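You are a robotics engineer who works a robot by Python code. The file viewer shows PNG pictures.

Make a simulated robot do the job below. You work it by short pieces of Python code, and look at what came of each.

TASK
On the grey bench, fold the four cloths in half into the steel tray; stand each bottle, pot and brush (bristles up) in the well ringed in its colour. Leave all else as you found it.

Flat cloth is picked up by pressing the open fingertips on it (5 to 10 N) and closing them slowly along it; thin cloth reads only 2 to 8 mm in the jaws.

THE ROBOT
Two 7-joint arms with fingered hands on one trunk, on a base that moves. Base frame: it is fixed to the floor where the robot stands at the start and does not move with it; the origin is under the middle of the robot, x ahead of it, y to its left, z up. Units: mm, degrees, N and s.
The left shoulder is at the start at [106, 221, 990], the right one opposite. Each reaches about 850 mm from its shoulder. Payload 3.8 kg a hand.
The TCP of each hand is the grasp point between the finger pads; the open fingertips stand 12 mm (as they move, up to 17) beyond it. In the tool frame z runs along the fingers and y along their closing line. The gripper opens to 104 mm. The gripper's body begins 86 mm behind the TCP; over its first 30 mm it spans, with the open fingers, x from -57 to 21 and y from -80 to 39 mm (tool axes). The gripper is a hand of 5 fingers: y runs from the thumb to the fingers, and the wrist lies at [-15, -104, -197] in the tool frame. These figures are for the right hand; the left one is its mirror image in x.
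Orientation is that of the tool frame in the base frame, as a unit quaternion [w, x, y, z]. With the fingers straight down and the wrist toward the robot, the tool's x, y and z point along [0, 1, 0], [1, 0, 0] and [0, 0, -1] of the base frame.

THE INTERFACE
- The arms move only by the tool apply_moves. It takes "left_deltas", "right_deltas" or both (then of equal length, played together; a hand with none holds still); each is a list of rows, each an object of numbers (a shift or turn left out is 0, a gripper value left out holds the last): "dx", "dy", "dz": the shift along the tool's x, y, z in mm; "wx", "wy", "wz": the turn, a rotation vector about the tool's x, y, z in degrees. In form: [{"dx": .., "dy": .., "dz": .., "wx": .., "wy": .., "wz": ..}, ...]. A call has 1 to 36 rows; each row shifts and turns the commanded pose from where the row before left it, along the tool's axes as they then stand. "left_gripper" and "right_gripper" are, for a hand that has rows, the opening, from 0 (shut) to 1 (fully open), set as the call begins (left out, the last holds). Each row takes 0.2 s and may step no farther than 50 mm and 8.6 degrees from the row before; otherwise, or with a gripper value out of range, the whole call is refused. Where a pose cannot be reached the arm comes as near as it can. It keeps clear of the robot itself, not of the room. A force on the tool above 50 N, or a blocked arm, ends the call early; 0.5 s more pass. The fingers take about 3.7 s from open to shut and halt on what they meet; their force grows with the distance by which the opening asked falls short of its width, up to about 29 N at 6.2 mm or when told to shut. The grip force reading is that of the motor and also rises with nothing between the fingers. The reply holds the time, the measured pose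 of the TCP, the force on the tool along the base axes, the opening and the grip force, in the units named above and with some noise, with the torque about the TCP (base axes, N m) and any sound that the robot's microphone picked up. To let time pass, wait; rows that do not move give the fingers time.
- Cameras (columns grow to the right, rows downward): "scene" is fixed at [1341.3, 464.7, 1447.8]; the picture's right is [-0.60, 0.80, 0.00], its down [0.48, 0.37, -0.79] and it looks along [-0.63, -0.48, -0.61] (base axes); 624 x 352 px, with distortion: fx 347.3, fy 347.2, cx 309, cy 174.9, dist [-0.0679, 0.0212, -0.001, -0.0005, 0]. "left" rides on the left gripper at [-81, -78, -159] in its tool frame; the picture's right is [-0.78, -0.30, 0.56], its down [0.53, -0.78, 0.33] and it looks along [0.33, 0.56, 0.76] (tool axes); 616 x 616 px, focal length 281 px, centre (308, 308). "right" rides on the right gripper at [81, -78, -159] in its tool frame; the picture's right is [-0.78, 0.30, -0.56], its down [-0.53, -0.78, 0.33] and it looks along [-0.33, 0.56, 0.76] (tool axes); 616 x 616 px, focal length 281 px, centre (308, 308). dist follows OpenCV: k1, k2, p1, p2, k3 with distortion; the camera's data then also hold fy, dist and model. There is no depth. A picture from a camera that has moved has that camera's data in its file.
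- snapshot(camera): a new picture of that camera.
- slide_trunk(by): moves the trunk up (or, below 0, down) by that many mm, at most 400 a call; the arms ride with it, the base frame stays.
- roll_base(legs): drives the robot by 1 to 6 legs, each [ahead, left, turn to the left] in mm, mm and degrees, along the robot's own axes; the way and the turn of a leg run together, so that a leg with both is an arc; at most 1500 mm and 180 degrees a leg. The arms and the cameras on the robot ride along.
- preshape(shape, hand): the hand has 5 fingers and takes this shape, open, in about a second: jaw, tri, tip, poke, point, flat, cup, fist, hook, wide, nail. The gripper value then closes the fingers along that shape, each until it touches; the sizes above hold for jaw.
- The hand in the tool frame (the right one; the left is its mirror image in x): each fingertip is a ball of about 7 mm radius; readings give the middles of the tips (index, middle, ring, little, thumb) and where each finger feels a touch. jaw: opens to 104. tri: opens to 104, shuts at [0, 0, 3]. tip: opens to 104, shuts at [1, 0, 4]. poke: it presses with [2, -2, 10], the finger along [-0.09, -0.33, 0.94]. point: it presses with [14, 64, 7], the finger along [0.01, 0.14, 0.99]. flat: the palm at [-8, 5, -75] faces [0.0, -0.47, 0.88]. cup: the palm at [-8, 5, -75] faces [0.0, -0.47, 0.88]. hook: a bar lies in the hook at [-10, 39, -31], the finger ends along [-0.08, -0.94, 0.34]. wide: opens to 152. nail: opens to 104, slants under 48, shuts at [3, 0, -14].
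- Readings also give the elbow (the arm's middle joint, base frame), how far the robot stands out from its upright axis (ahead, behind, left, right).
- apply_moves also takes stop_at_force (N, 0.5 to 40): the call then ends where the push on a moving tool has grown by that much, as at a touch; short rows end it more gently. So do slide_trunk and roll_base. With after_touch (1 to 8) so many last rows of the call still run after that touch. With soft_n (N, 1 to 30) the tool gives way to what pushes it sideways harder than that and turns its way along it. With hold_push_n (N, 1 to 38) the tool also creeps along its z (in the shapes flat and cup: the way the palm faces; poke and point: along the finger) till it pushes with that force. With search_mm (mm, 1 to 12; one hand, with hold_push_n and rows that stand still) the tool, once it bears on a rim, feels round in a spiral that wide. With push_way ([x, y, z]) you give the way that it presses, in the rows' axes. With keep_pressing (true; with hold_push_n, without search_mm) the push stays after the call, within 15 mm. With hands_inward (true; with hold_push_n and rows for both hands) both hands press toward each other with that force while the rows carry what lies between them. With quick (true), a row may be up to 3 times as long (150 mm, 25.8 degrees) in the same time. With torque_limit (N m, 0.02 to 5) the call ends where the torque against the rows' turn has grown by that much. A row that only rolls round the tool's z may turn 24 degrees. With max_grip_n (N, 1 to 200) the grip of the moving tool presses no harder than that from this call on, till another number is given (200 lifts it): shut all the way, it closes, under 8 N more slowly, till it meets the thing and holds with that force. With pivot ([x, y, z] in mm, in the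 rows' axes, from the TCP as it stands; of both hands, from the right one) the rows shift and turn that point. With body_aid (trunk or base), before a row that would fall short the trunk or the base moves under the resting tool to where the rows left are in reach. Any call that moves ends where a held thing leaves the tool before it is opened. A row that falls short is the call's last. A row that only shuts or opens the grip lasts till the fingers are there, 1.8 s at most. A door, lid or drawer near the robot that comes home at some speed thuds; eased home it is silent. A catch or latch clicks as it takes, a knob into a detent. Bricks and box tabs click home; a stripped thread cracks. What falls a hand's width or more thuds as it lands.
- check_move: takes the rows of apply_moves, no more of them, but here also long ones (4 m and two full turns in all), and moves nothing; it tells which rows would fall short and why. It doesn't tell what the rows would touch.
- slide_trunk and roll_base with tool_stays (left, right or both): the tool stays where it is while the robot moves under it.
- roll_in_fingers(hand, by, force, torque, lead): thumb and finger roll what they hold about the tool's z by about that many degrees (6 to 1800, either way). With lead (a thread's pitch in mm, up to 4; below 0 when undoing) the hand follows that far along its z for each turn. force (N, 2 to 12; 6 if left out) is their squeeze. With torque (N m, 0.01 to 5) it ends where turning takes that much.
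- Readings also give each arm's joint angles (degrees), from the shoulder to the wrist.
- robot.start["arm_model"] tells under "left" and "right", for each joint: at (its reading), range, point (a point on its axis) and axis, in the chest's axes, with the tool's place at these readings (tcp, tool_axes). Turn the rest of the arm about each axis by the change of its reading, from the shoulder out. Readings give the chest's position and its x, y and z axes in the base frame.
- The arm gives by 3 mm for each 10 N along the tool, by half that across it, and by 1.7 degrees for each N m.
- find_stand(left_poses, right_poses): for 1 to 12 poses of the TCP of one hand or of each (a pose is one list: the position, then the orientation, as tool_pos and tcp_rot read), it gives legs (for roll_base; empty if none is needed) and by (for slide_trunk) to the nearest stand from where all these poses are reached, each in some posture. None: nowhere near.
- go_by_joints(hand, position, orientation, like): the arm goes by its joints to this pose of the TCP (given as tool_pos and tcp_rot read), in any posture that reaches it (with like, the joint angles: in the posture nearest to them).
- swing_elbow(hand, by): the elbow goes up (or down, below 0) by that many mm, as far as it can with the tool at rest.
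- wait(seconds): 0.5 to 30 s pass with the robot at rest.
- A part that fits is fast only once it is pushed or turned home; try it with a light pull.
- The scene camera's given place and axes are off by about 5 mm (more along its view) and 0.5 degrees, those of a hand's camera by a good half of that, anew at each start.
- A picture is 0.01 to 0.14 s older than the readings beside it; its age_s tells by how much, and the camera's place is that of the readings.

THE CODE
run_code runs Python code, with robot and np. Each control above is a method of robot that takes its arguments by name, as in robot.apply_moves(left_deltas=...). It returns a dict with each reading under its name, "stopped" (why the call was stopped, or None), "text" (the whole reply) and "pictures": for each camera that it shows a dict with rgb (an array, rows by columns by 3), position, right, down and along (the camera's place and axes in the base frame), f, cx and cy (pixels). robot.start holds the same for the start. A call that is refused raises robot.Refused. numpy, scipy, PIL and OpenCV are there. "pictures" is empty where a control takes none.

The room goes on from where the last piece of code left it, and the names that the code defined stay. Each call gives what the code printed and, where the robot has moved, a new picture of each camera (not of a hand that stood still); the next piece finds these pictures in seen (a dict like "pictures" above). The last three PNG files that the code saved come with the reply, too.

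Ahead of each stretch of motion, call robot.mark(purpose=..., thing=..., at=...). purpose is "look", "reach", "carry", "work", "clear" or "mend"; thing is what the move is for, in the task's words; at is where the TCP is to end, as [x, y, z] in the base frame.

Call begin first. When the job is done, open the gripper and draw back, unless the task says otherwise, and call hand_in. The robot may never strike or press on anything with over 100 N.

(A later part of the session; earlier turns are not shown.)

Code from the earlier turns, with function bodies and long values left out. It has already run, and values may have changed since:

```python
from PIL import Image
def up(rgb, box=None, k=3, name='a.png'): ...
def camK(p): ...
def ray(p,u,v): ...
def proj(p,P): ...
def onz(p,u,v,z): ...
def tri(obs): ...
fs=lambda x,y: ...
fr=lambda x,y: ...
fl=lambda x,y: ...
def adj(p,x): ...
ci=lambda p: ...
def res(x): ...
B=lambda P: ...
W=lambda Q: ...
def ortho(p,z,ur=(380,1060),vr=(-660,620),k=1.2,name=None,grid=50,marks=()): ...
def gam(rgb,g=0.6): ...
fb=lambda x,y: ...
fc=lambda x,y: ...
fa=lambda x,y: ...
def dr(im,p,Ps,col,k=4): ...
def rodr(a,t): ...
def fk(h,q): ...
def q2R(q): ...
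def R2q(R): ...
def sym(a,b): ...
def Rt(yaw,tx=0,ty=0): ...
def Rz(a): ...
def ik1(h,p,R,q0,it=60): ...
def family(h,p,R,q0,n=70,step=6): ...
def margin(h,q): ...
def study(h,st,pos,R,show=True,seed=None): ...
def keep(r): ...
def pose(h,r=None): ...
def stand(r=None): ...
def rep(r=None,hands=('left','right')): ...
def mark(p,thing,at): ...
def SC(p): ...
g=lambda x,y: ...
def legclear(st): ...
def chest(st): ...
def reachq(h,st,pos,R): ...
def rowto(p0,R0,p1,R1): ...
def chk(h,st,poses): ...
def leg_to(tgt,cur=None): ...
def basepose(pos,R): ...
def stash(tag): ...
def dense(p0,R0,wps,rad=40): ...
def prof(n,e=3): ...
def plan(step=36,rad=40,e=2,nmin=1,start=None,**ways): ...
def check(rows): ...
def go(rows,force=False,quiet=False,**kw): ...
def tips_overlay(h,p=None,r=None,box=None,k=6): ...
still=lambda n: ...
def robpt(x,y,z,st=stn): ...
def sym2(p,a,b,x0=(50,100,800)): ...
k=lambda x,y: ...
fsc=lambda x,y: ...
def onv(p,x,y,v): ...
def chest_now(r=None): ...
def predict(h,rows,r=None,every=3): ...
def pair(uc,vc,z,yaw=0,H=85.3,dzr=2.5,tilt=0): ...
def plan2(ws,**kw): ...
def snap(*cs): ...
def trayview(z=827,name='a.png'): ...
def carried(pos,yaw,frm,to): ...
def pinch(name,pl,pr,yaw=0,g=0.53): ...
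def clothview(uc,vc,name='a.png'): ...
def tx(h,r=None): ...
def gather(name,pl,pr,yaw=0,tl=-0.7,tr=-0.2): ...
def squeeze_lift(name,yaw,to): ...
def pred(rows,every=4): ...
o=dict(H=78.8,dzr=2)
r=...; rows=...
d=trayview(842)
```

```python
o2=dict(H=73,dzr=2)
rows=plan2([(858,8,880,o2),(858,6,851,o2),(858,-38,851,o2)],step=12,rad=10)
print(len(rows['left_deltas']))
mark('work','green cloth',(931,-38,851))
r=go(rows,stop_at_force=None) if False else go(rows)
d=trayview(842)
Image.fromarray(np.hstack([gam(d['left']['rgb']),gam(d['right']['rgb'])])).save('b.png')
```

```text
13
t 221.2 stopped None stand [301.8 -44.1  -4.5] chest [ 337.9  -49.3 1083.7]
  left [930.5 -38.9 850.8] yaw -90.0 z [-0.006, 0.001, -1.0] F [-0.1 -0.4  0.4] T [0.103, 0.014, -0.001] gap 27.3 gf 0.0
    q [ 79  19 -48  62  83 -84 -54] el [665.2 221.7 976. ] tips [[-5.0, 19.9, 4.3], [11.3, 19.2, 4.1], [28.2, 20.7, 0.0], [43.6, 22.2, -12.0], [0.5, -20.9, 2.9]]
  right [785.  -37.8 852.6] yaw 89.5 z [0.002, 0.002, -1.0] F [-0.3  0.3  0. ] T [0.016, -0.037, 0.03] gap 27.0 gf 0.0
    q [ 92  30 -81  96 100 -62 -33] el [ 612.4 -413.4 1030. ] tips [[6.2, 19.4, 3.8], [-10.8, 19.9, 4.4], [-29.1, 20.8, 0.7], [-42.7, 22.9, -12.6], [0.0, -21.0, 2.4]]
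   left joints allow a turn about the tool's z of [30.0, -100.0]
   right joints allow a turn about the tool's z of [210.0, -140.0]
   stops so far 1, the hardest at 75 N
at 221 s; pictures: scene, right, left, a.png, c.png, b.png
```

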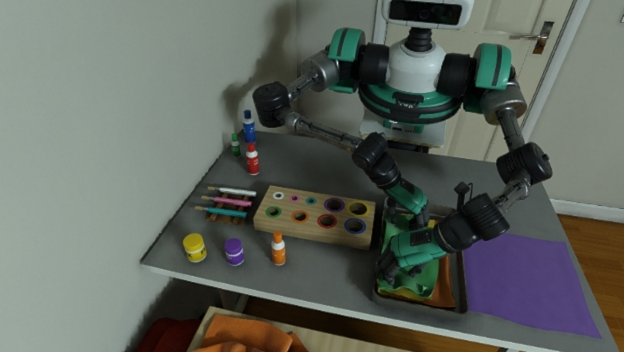

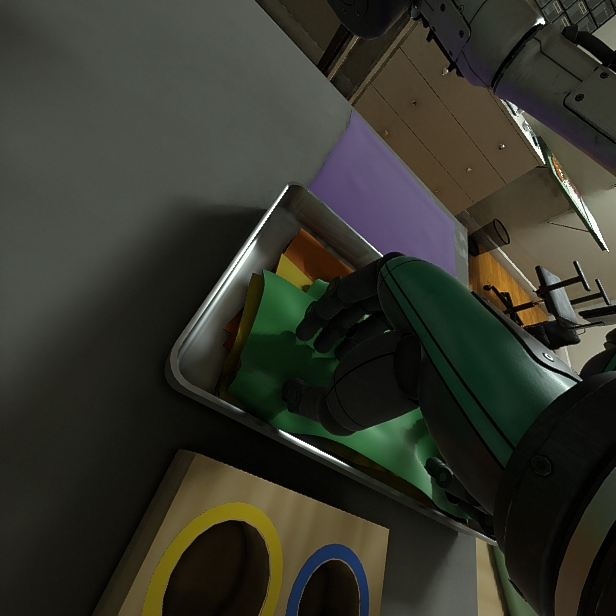

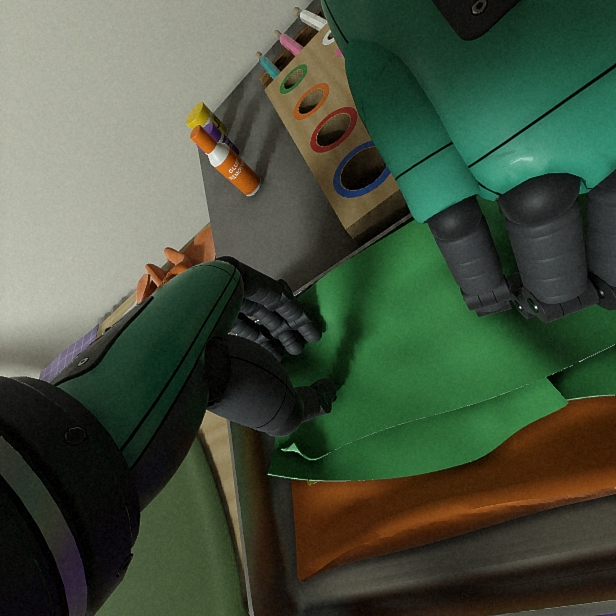

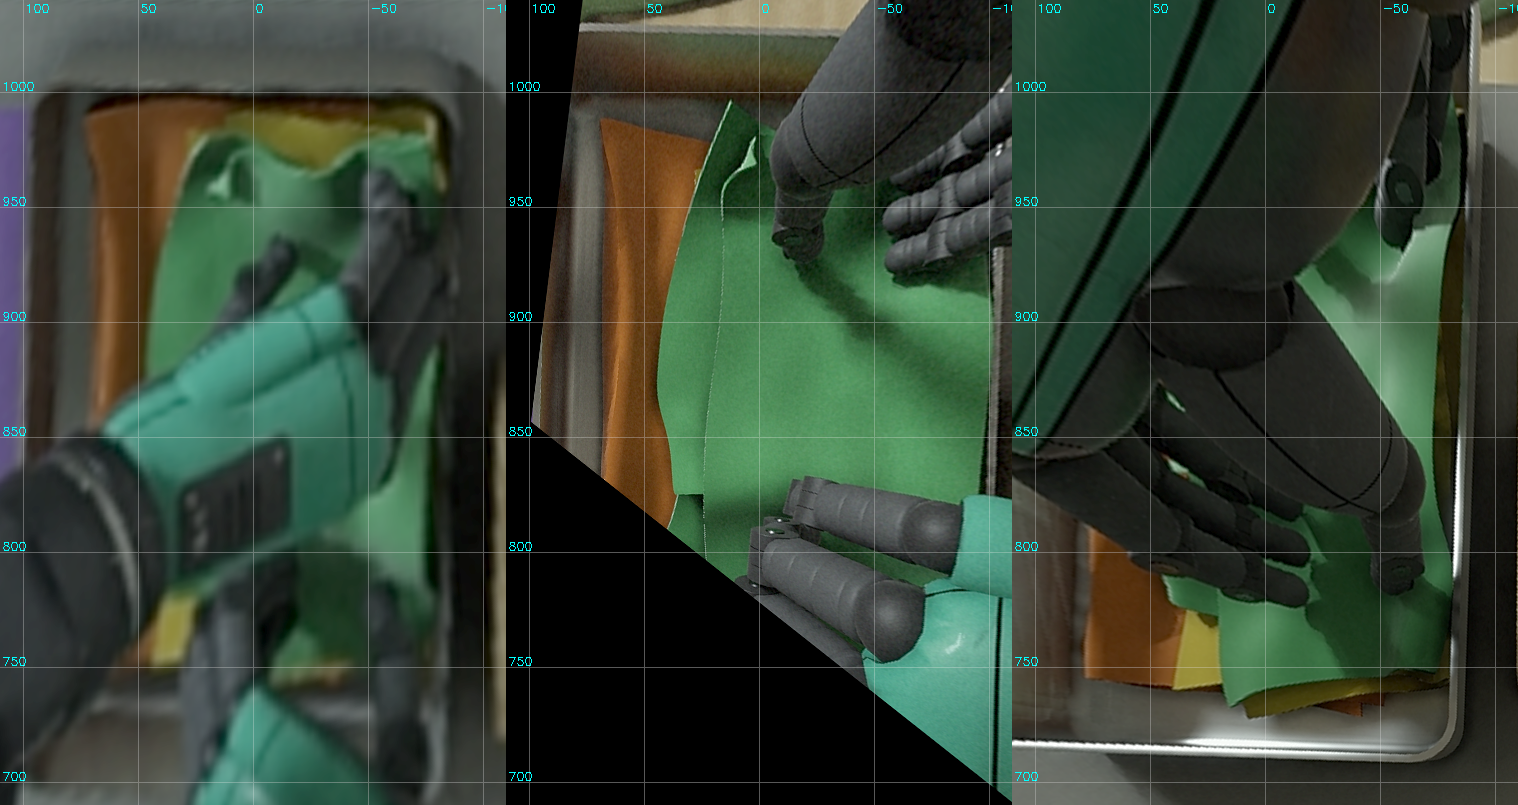

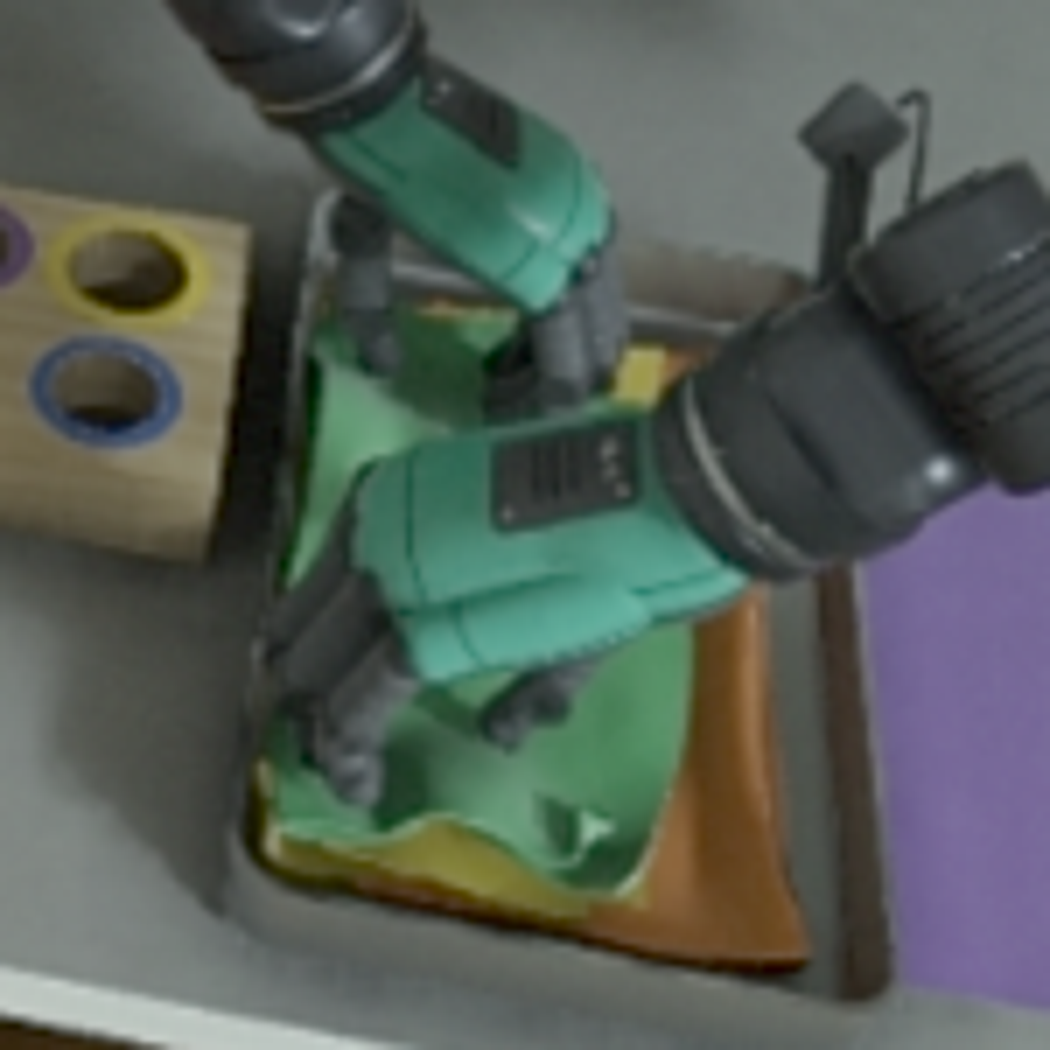

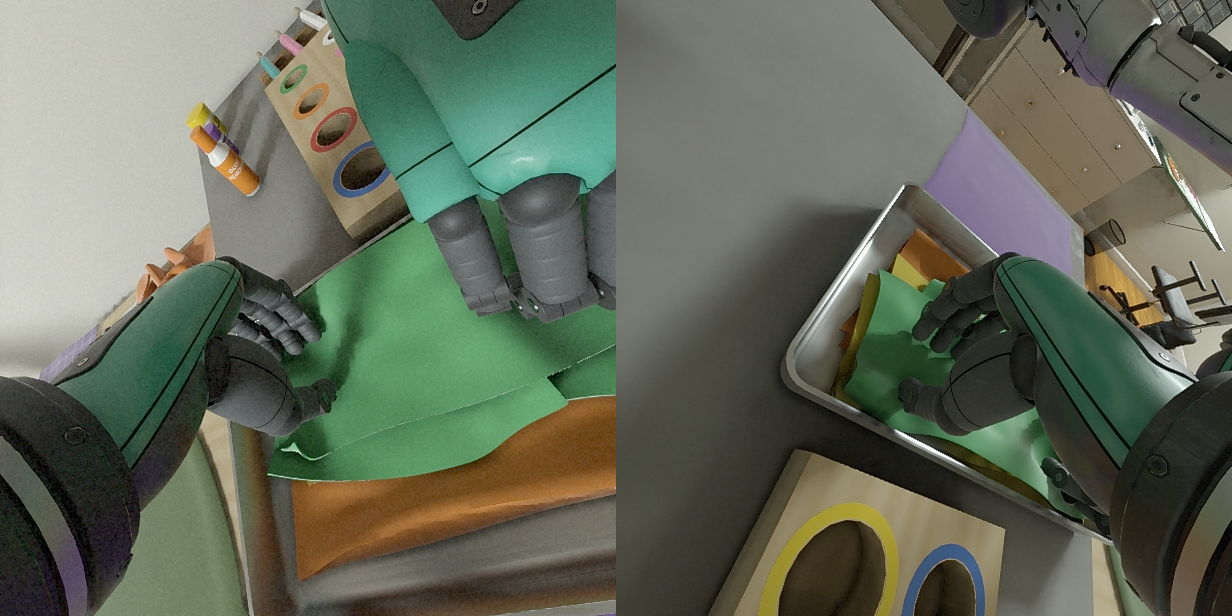

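```python
Rr=Rt(90,12,-10); tipi=np.array([6.2,19.4,3.8])
pR=np.array([792,35,860.])-Rr@tipi
print(pR)
mark('mend','green cloth',pR)
rows=plan(step=9,rad=6,left=[((930.5,-25,851),Rt(-90)),((930.5,-22,872),Rt(-90)),((932,4,868),Rt(-90))],
          right=[((785,-33,853),Rt(90)),((786,-30,878),Rt(90,4,-3)),(pR+[0,-8,12],Rr),(pR,Rr)])
print(len(rows['left_deltas'])); pred(rows)
r=go(rows)
d=trayview(838)
up(gam(d['right']['rgb'],0.5),(170,220,420,470),5,'b.png')
up(gam(d['left']['rgb'],0.55),(250,200,616,520),4,'c.png')
```

```text
[797.4  17.  868.7]
13
left 0 [930.5 -37.  850.8] [ 79  19 -47  62  83 -85 -54] el [665. 223. 976.] wr [ 947.   67. 1048.]
left 4 [930.5 -23.8 859.4] [ 79  21 -47  64  84 -86 -54] el [664. 232. 978.] wr [ 946.   81. 1057.]
left 8 [931.  -12.5 870.5] [ 79  23 -46  64  84 -87 -54] el [664. 238. 982.] wr [ 946.   92. 1068.]
left 12 [932.   4. 868.] [ 79  24 -45  65  85 -88 -55] el [661. 247. 981.] wr [ 947.  108. 1065.]
right 0 [785.  -34.9 852.9] [ 93  29 -81  95 100 -62 -33] el [ 613. -411. 1030.] wr [ 799. -140. 1050.]
right 4 [787.2 -26.  878.3] [ 98  26 -82  96  97 -65 -29] el [ 624. -396. 1053.] wr [ 789. -113. 1084.]
right 8 [794.8   0.1 880.1] [101  19 -85  93  92 -67 -25] el [ 637. -363. 1069.] wr [ 781.  -68. 1093.]
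right 12 [797.4  17.  868.7] [102  15 -87  91  89 -66 -23] el [ 643. -344. 1069.] wr [ 778.  -44. 1083.]
t 224.3 stopped None stand [301.8 -44.1  -4.5] chest [ 337.9  -49.3 1083.8]
  left [932.6   4.5 867.4] yaw -90.0 z [0.007, -0.006, -1.0] F [ 0.2 -0.1  0.4] T [0.053, -0.02, 0.01] gap 27.3 gf 0.1
    q [ 78  24 -45  65  85 -88 -55] el [659.9 248.3 978. ] tips [[-5.0, 19.9, 4.3], [11.3, 19.2, 4.1], [28.2, 20.7, 0.0], [43.6, 22.2, -12.0], [0.5, -20.9, 2.9]]
  right [797.9  17.1 868.6] yaw 90.3 z [0.173, -0.203, -0.964] F [-0.3  0.3 -0.1] T [0.025, -0.04, 0.025] gap 27.0 gf 0.0
    q [101  15 -87  91  89 -66 -24] el [ 642.7 -343.6 1068. ] tips [[6.2, 19.4, 3.8], [-10.8, 19.9, 4.4], [-29.1, 20.8, 0.7], [-42.7, 22.9, -12.6], [0.0, -21.0, 2.4]]
   left joints allow a turn about the tool's z of [40.0, -80.0]
   right joints allow a turn about the tool's z of [160.0, -90.0]
   stops so far 1, the hardest at 75 N
at 224 s; pictures: scene, right, left, a.png, b.png, c.png
```

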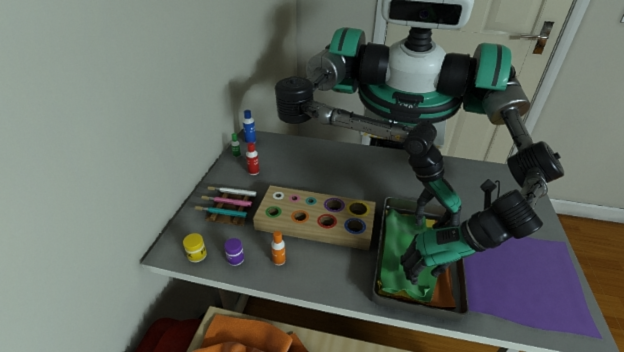

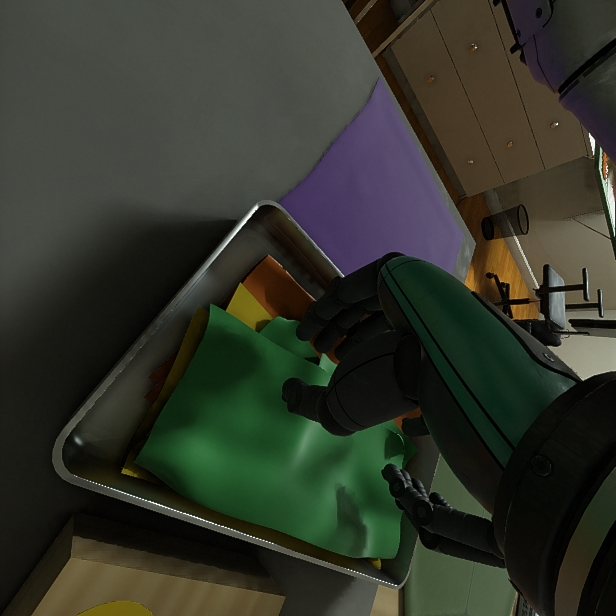

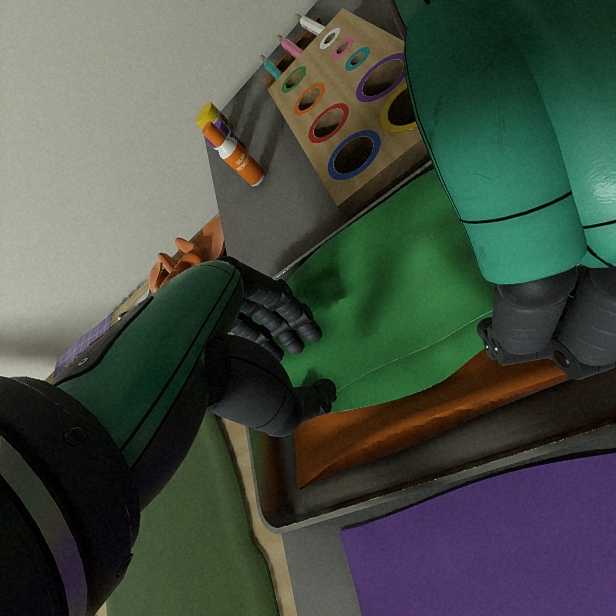

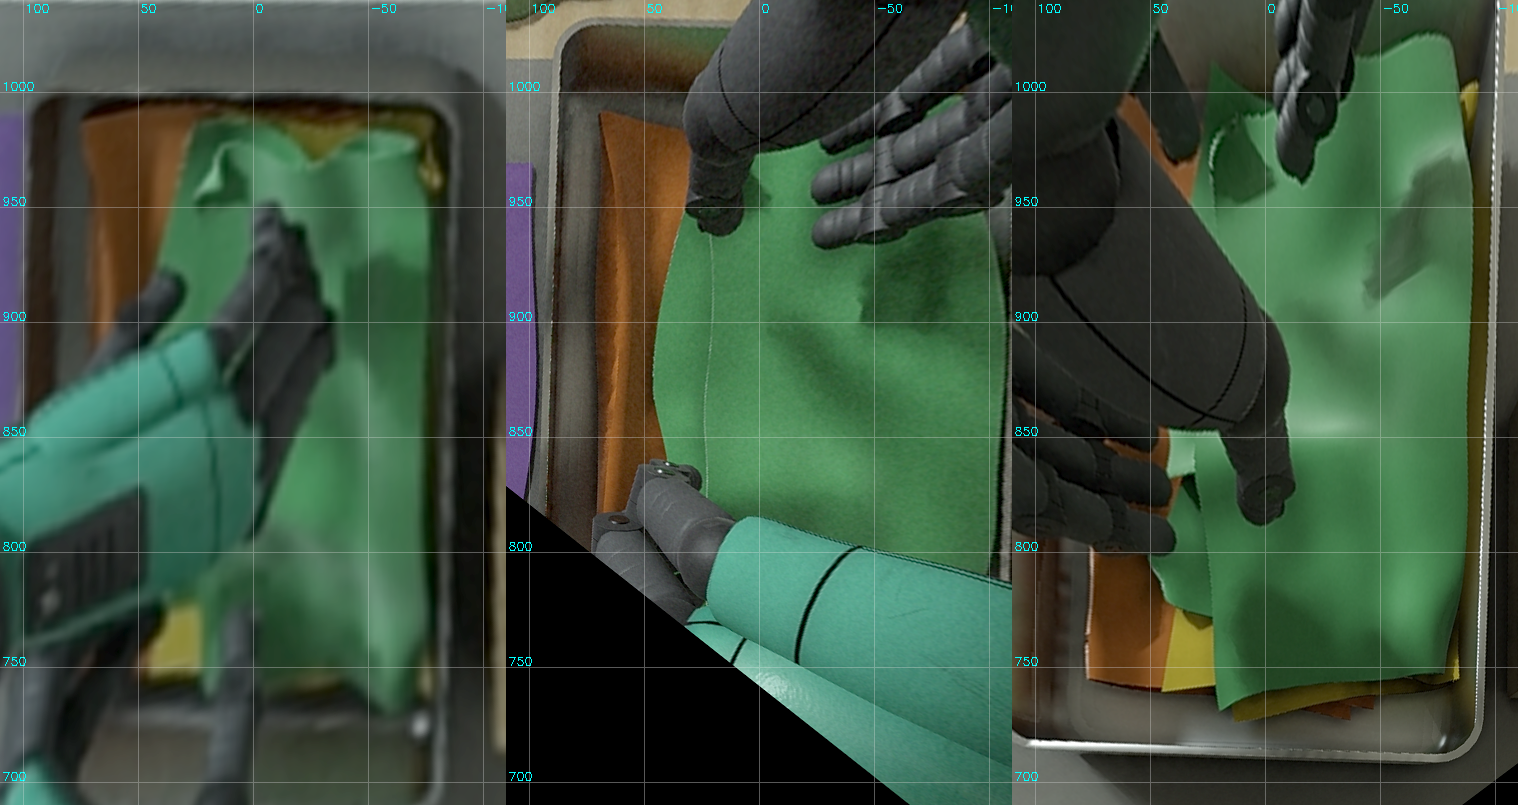

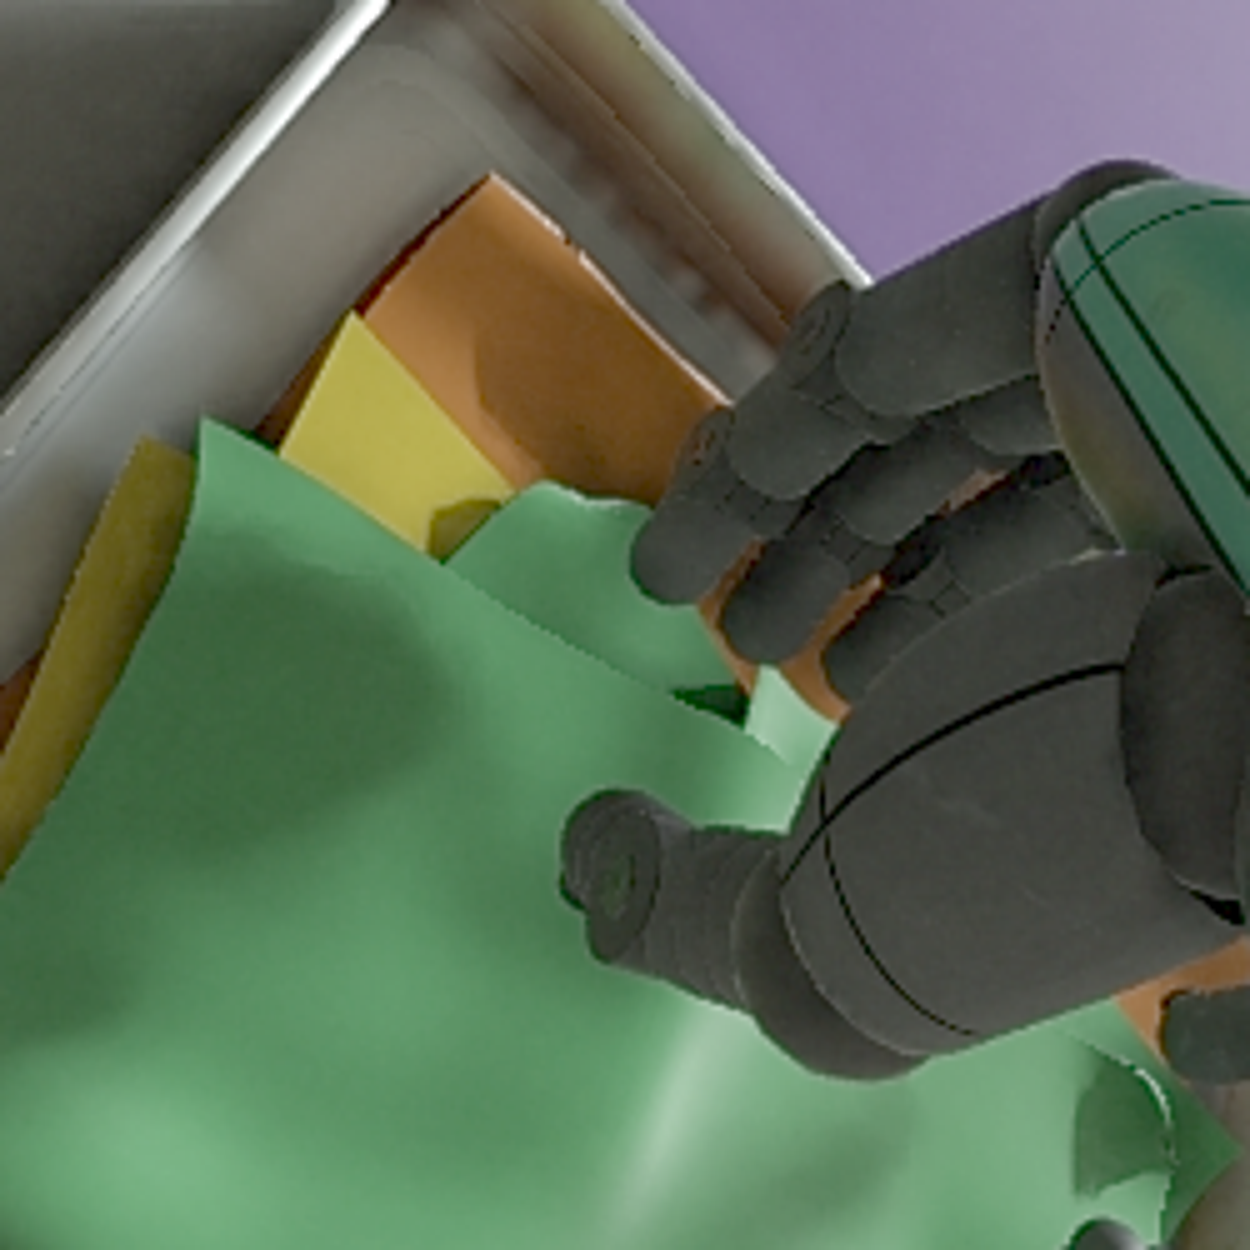

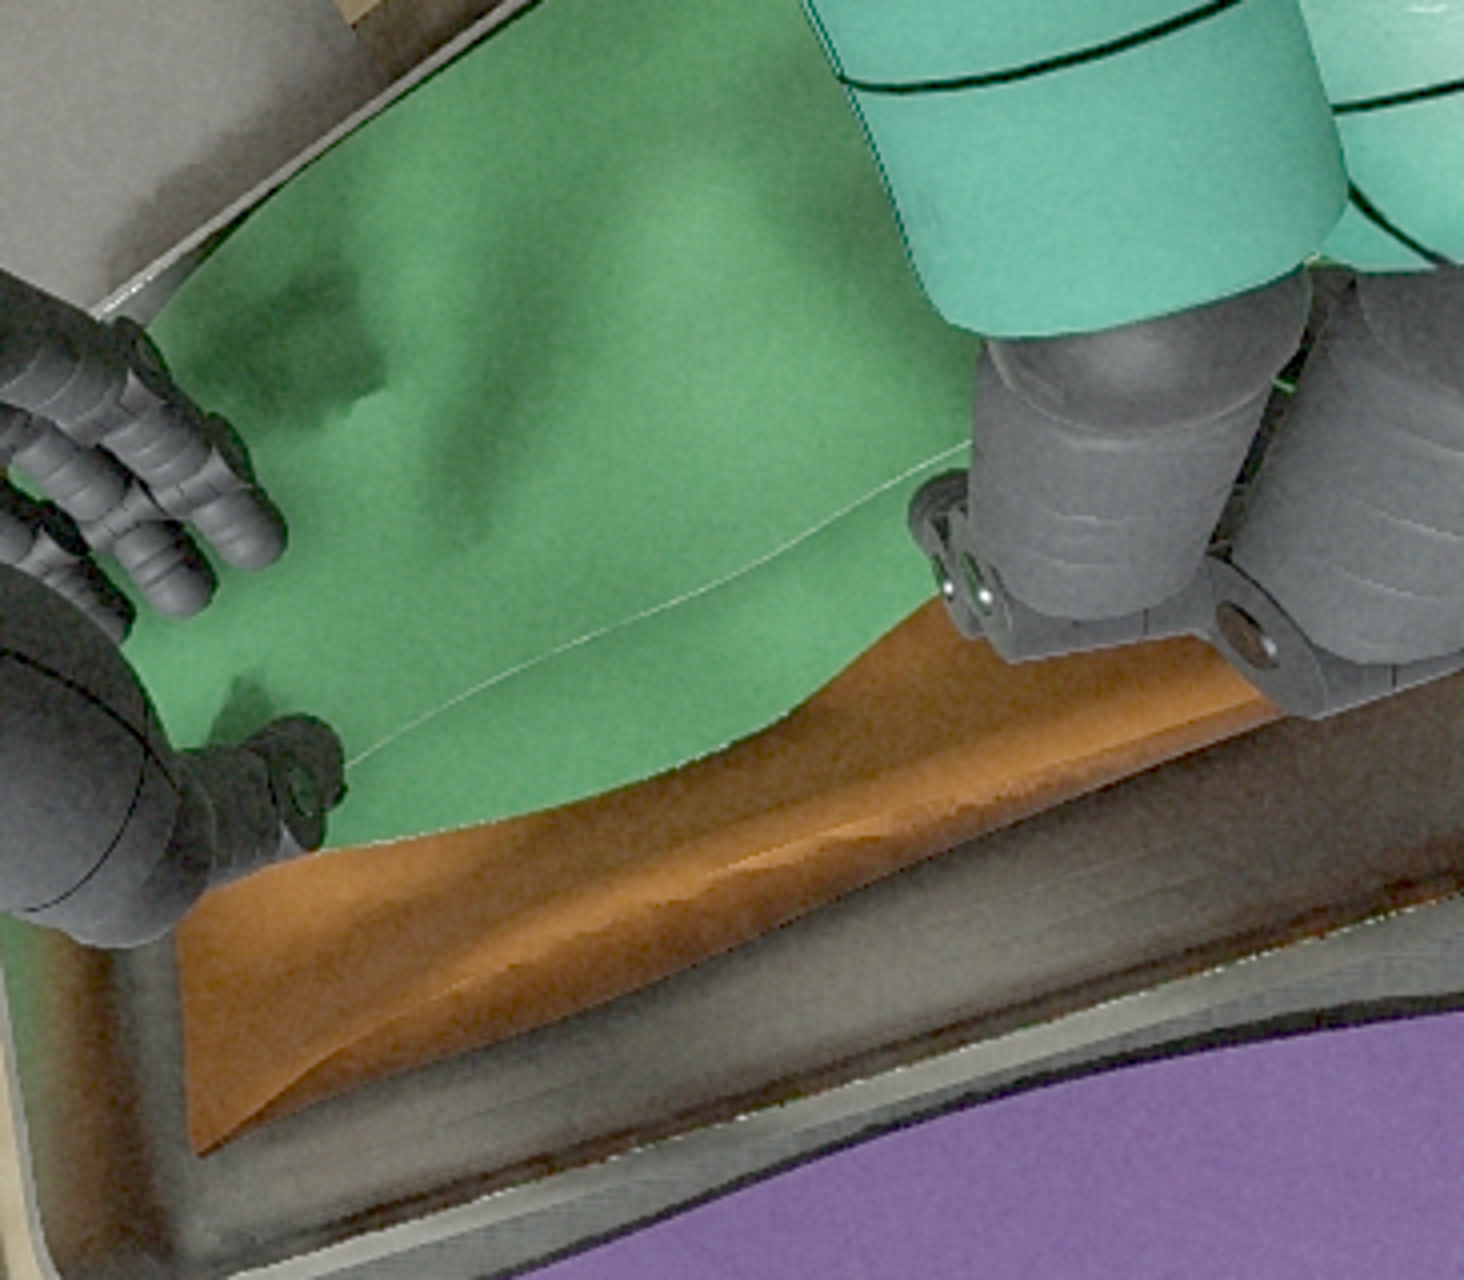

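```python
pR=np.array([795,36,847.])-Rr@tipi
mark('mend','green cloth',pR+[-42,-4,-4])
go(plan(step=8,left=[((932,4,850),Rt(-90))],right=[(pR,Rr)]),quiet=True)
r=keep(robot.apply_moves(left_deltas=still(5),right_deltas=still(5),hold_push_n=2)); rep()
d=snap('right'); up(gam(d['right']['rgb'],0.5),(170,220,420,470),4,'b.png')
```

```text
t 227.1 stopped None stand [301.8 -44.1  -4.5] chest [ 337.7  -49.4 1083.9]
  left [931.7   4.5 846.9] yaw -89.9 z [-0.006, 0.001, -1.0] F [-0.2 -0.4  0.4] T [0.077, 0.024, -0.0] gap 27.3 gf 0.0
    q [ 78  25 -47  64  86 -86 -56] el [658.1 249.2 975. ] tips [[-5.0, 19.9, 4.3], [11.3, 19.2, 4.1], [28.2, 20.7, 0.0], [43.6, 22.2, -12.0], [0.5, -20.9, 2.9]]
  right [800.5  17.6 852.4] yaw 90.3 z [0.173, -0.203, -0.964] F [-0.2 -0.   0.1] T [-0.01, -0.035, 0.03] gap 27.0 gf 0.1
    q [100  15 -88  90  88 -65 -24] el [ 643.2 -342.7 1060.1] tips [[6.2, 19.4, 3.8], [-10.8, 19.9, 4.4], [-29.1, 20.8, 0.7], [-42.7, 22.9, -12.6], [0.0, -21.0, 2.4]]
   left_mean force [0.01, -0.3, 0.48]
   right_mean force [-0.27, -0.04, 0.0]
   left joints allow a turn about the tool's z of [40.0, -80.0]
   right joints allow a turn about the tool's z of [160.0, -80.0]
   stops so far 1, the hardest at 75 N
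at 227 s; pictures: scene, right, left, b.png
```

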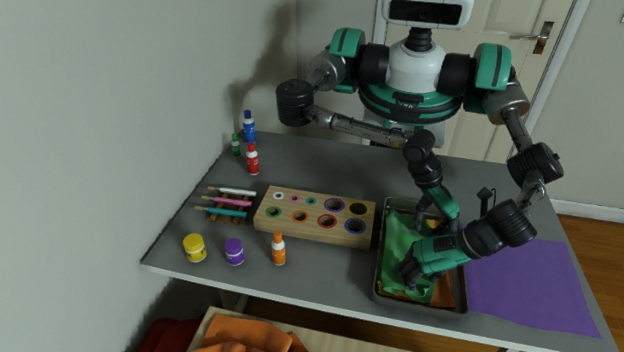

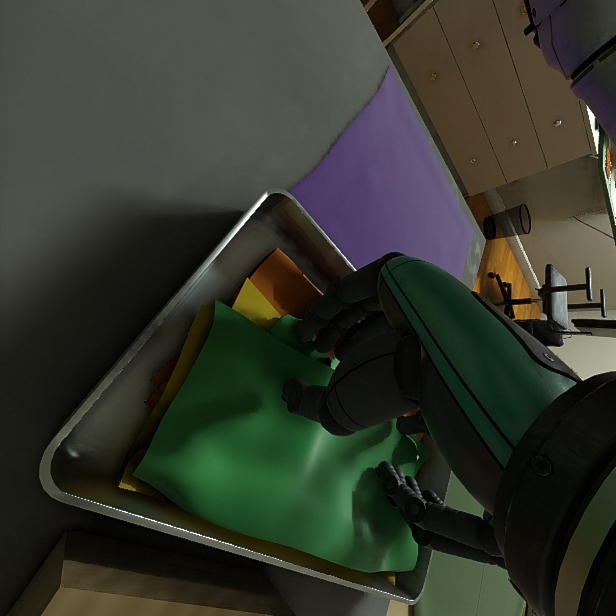

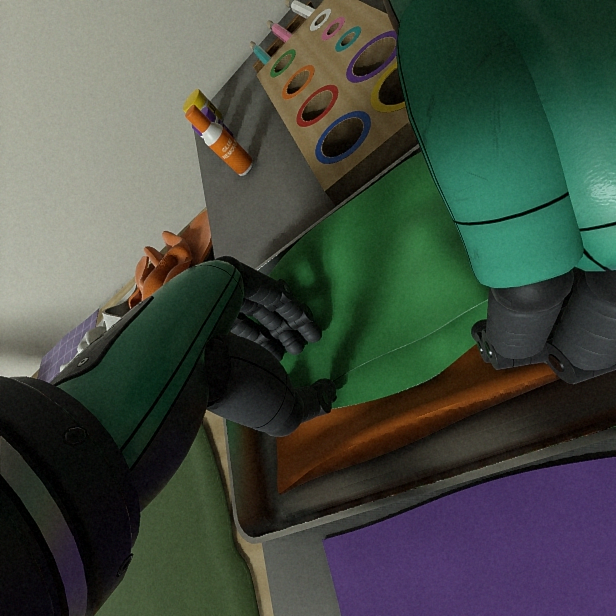

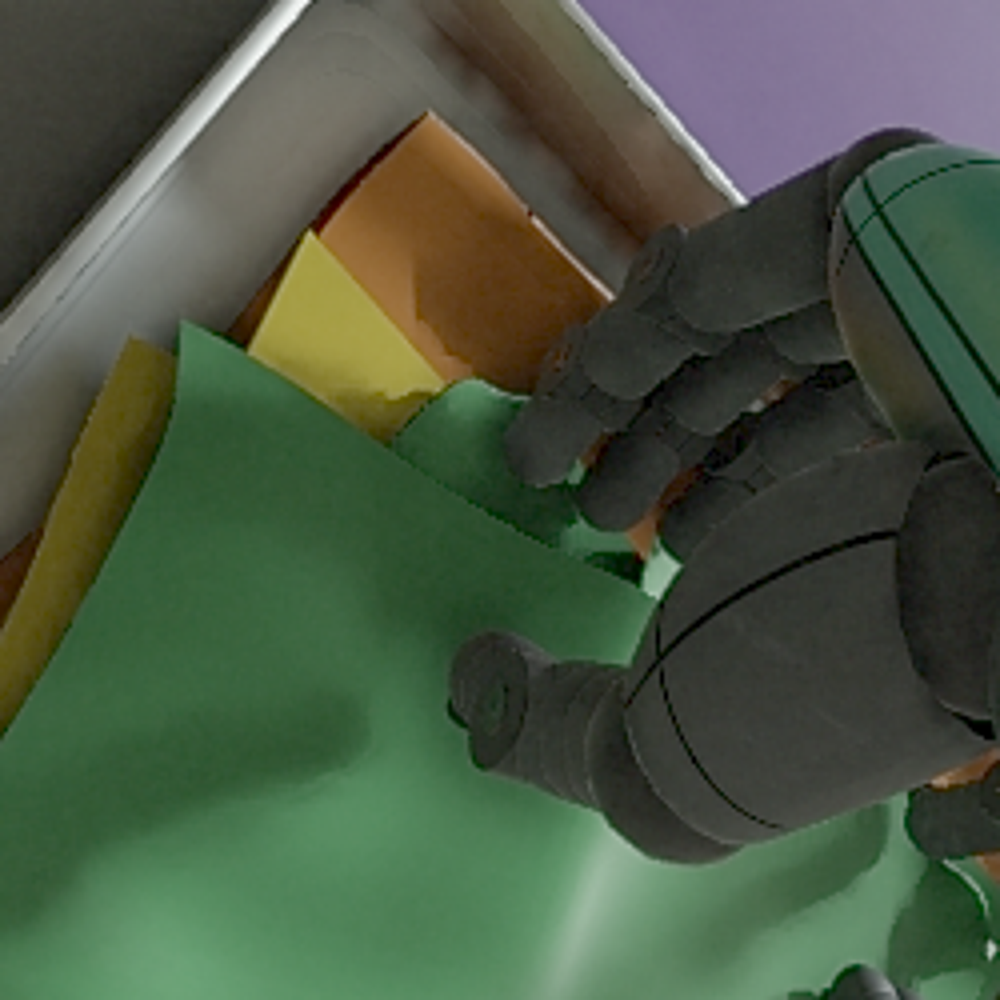

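```python
dn=[{'dz':2.5},{'dz':2.0}]+still(4)
r=keep(robot.apply_moves(left_deltas=dn,right_deltas=dn,hold_push_n=2.2)); rep()
fl,fr=r['left_ft_force'][2],r['right_ft_force'][2]
if fl>1.2 and fr>0.7:
    p,R=pose('right')
    rows=plan(step=7,right=[(p+[-22,-1,0],R),(p+[-42,-5,-0.5],R)],rad=10)
    rows['left_deltas']=still(len(rows['right_deltas']))
    r=keep(robot.apply_moves(**rows,hold_push_n=1.5)); rep()
d=trayview(835); up(gam(d['right']['rgb'],0.5),(170,220,420,470),4,'b.png')
```

```text
t 228.8 stopped None stand [301.8 -44.1  -4.5] chest [ 337.2  -49.5 1083.9]
  left [931.3   3.6 842. ] yaw -89.9 z [-0.006, -0.001, -1.0] F [ 0.2 -0.6  3. ] T [0.01, 0.026, -0.0] gap 27.0 gf 0.2
    q [ 77  25 -47  64  86 -85 -57] el [657.1 249.6 972.1] tips [[-5.0, 19.9, 4.3], [11.3, 19.2, 4.1], [28.2, 20.7, 0.0], [43.6, 22.2, -12.0], [0.5, -20.9, 2.9]]
  right [801.6  16.7 848.2] yaw 89.8 z [0.172, -0.206, -0.963] F [-0.9 -0.3  2.6] T [-0.075, -0.023, 0.018] gap 26.4 gf 0.0
    q [ 99  15 -88  90  87 -65 -24] el [ 643.2 -342.6 1058.1] tips [[6.0, 18.8, 4.3], [-10.8, 19.9, 4.4], [-29.1, 20.8, 0.7], [-42.7, 22.9, -12.6], [0.0, -21.0, 2.4]]
   left_mean force [0.38, -0.54, 2.69]
   right_mean force [-0.95, 0.18, 3.51]
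   left joints allow a turn about the tool's z of [30.0, -80.0]
   right joints allow a turn about the tool's z of [160.0, -80.0]
   stops so far 1, the hardest at 75 N
t 231.1 stopped None stand [301.8 -44.1  -4.5] chest [ 337.6  -49.3 1083.9]
  left [931.2   4.4 843.2] yaw -89.9 z [-0.006, 0.001, -1.0] F [-0.7 -0.   1.1] T [0.041, 0.03, -0.0] gap 26.7 gf 0.1
    q [ 77  25 -47  64  86 -85 -57] el [657.1 249.6 973. ] tips [[-5.0, 19.9, 4.3], [11.3, 19.2, 4.1], [28.2, 20.7, 0.0], [43.6, 22.2, -12.0], [0.5, -20.9, 2.9]]
  right [759.6  11.2 847.9] yaw 89.7 z [0.174, -0.206, -0.963] F [1.5 0.6 3.5] T [-0.045, -0.013, 0.063] gap 26.1 gf 0.0
    q [ 99  19 -88 101  84 -65 -16] el [ 636.9 -363.2 1057. ] tips [[5.5, 20.2, 3.3], [-10.8, 19.9, 4.4], [-29.1, 20.8, 0.7], [-42.7, 22.9, -12.6], [0.0, -21.0, 2.4]]
   left joints allow a turn about the tool's z of [40.0, -200.0]
   right joints allow a turn about the tool's z of [170.0, -120.0]
   stops so far 1, the hardest at 75 N
at 231 s; pictures: scene, right, left, a.png, c.png, b.png
```

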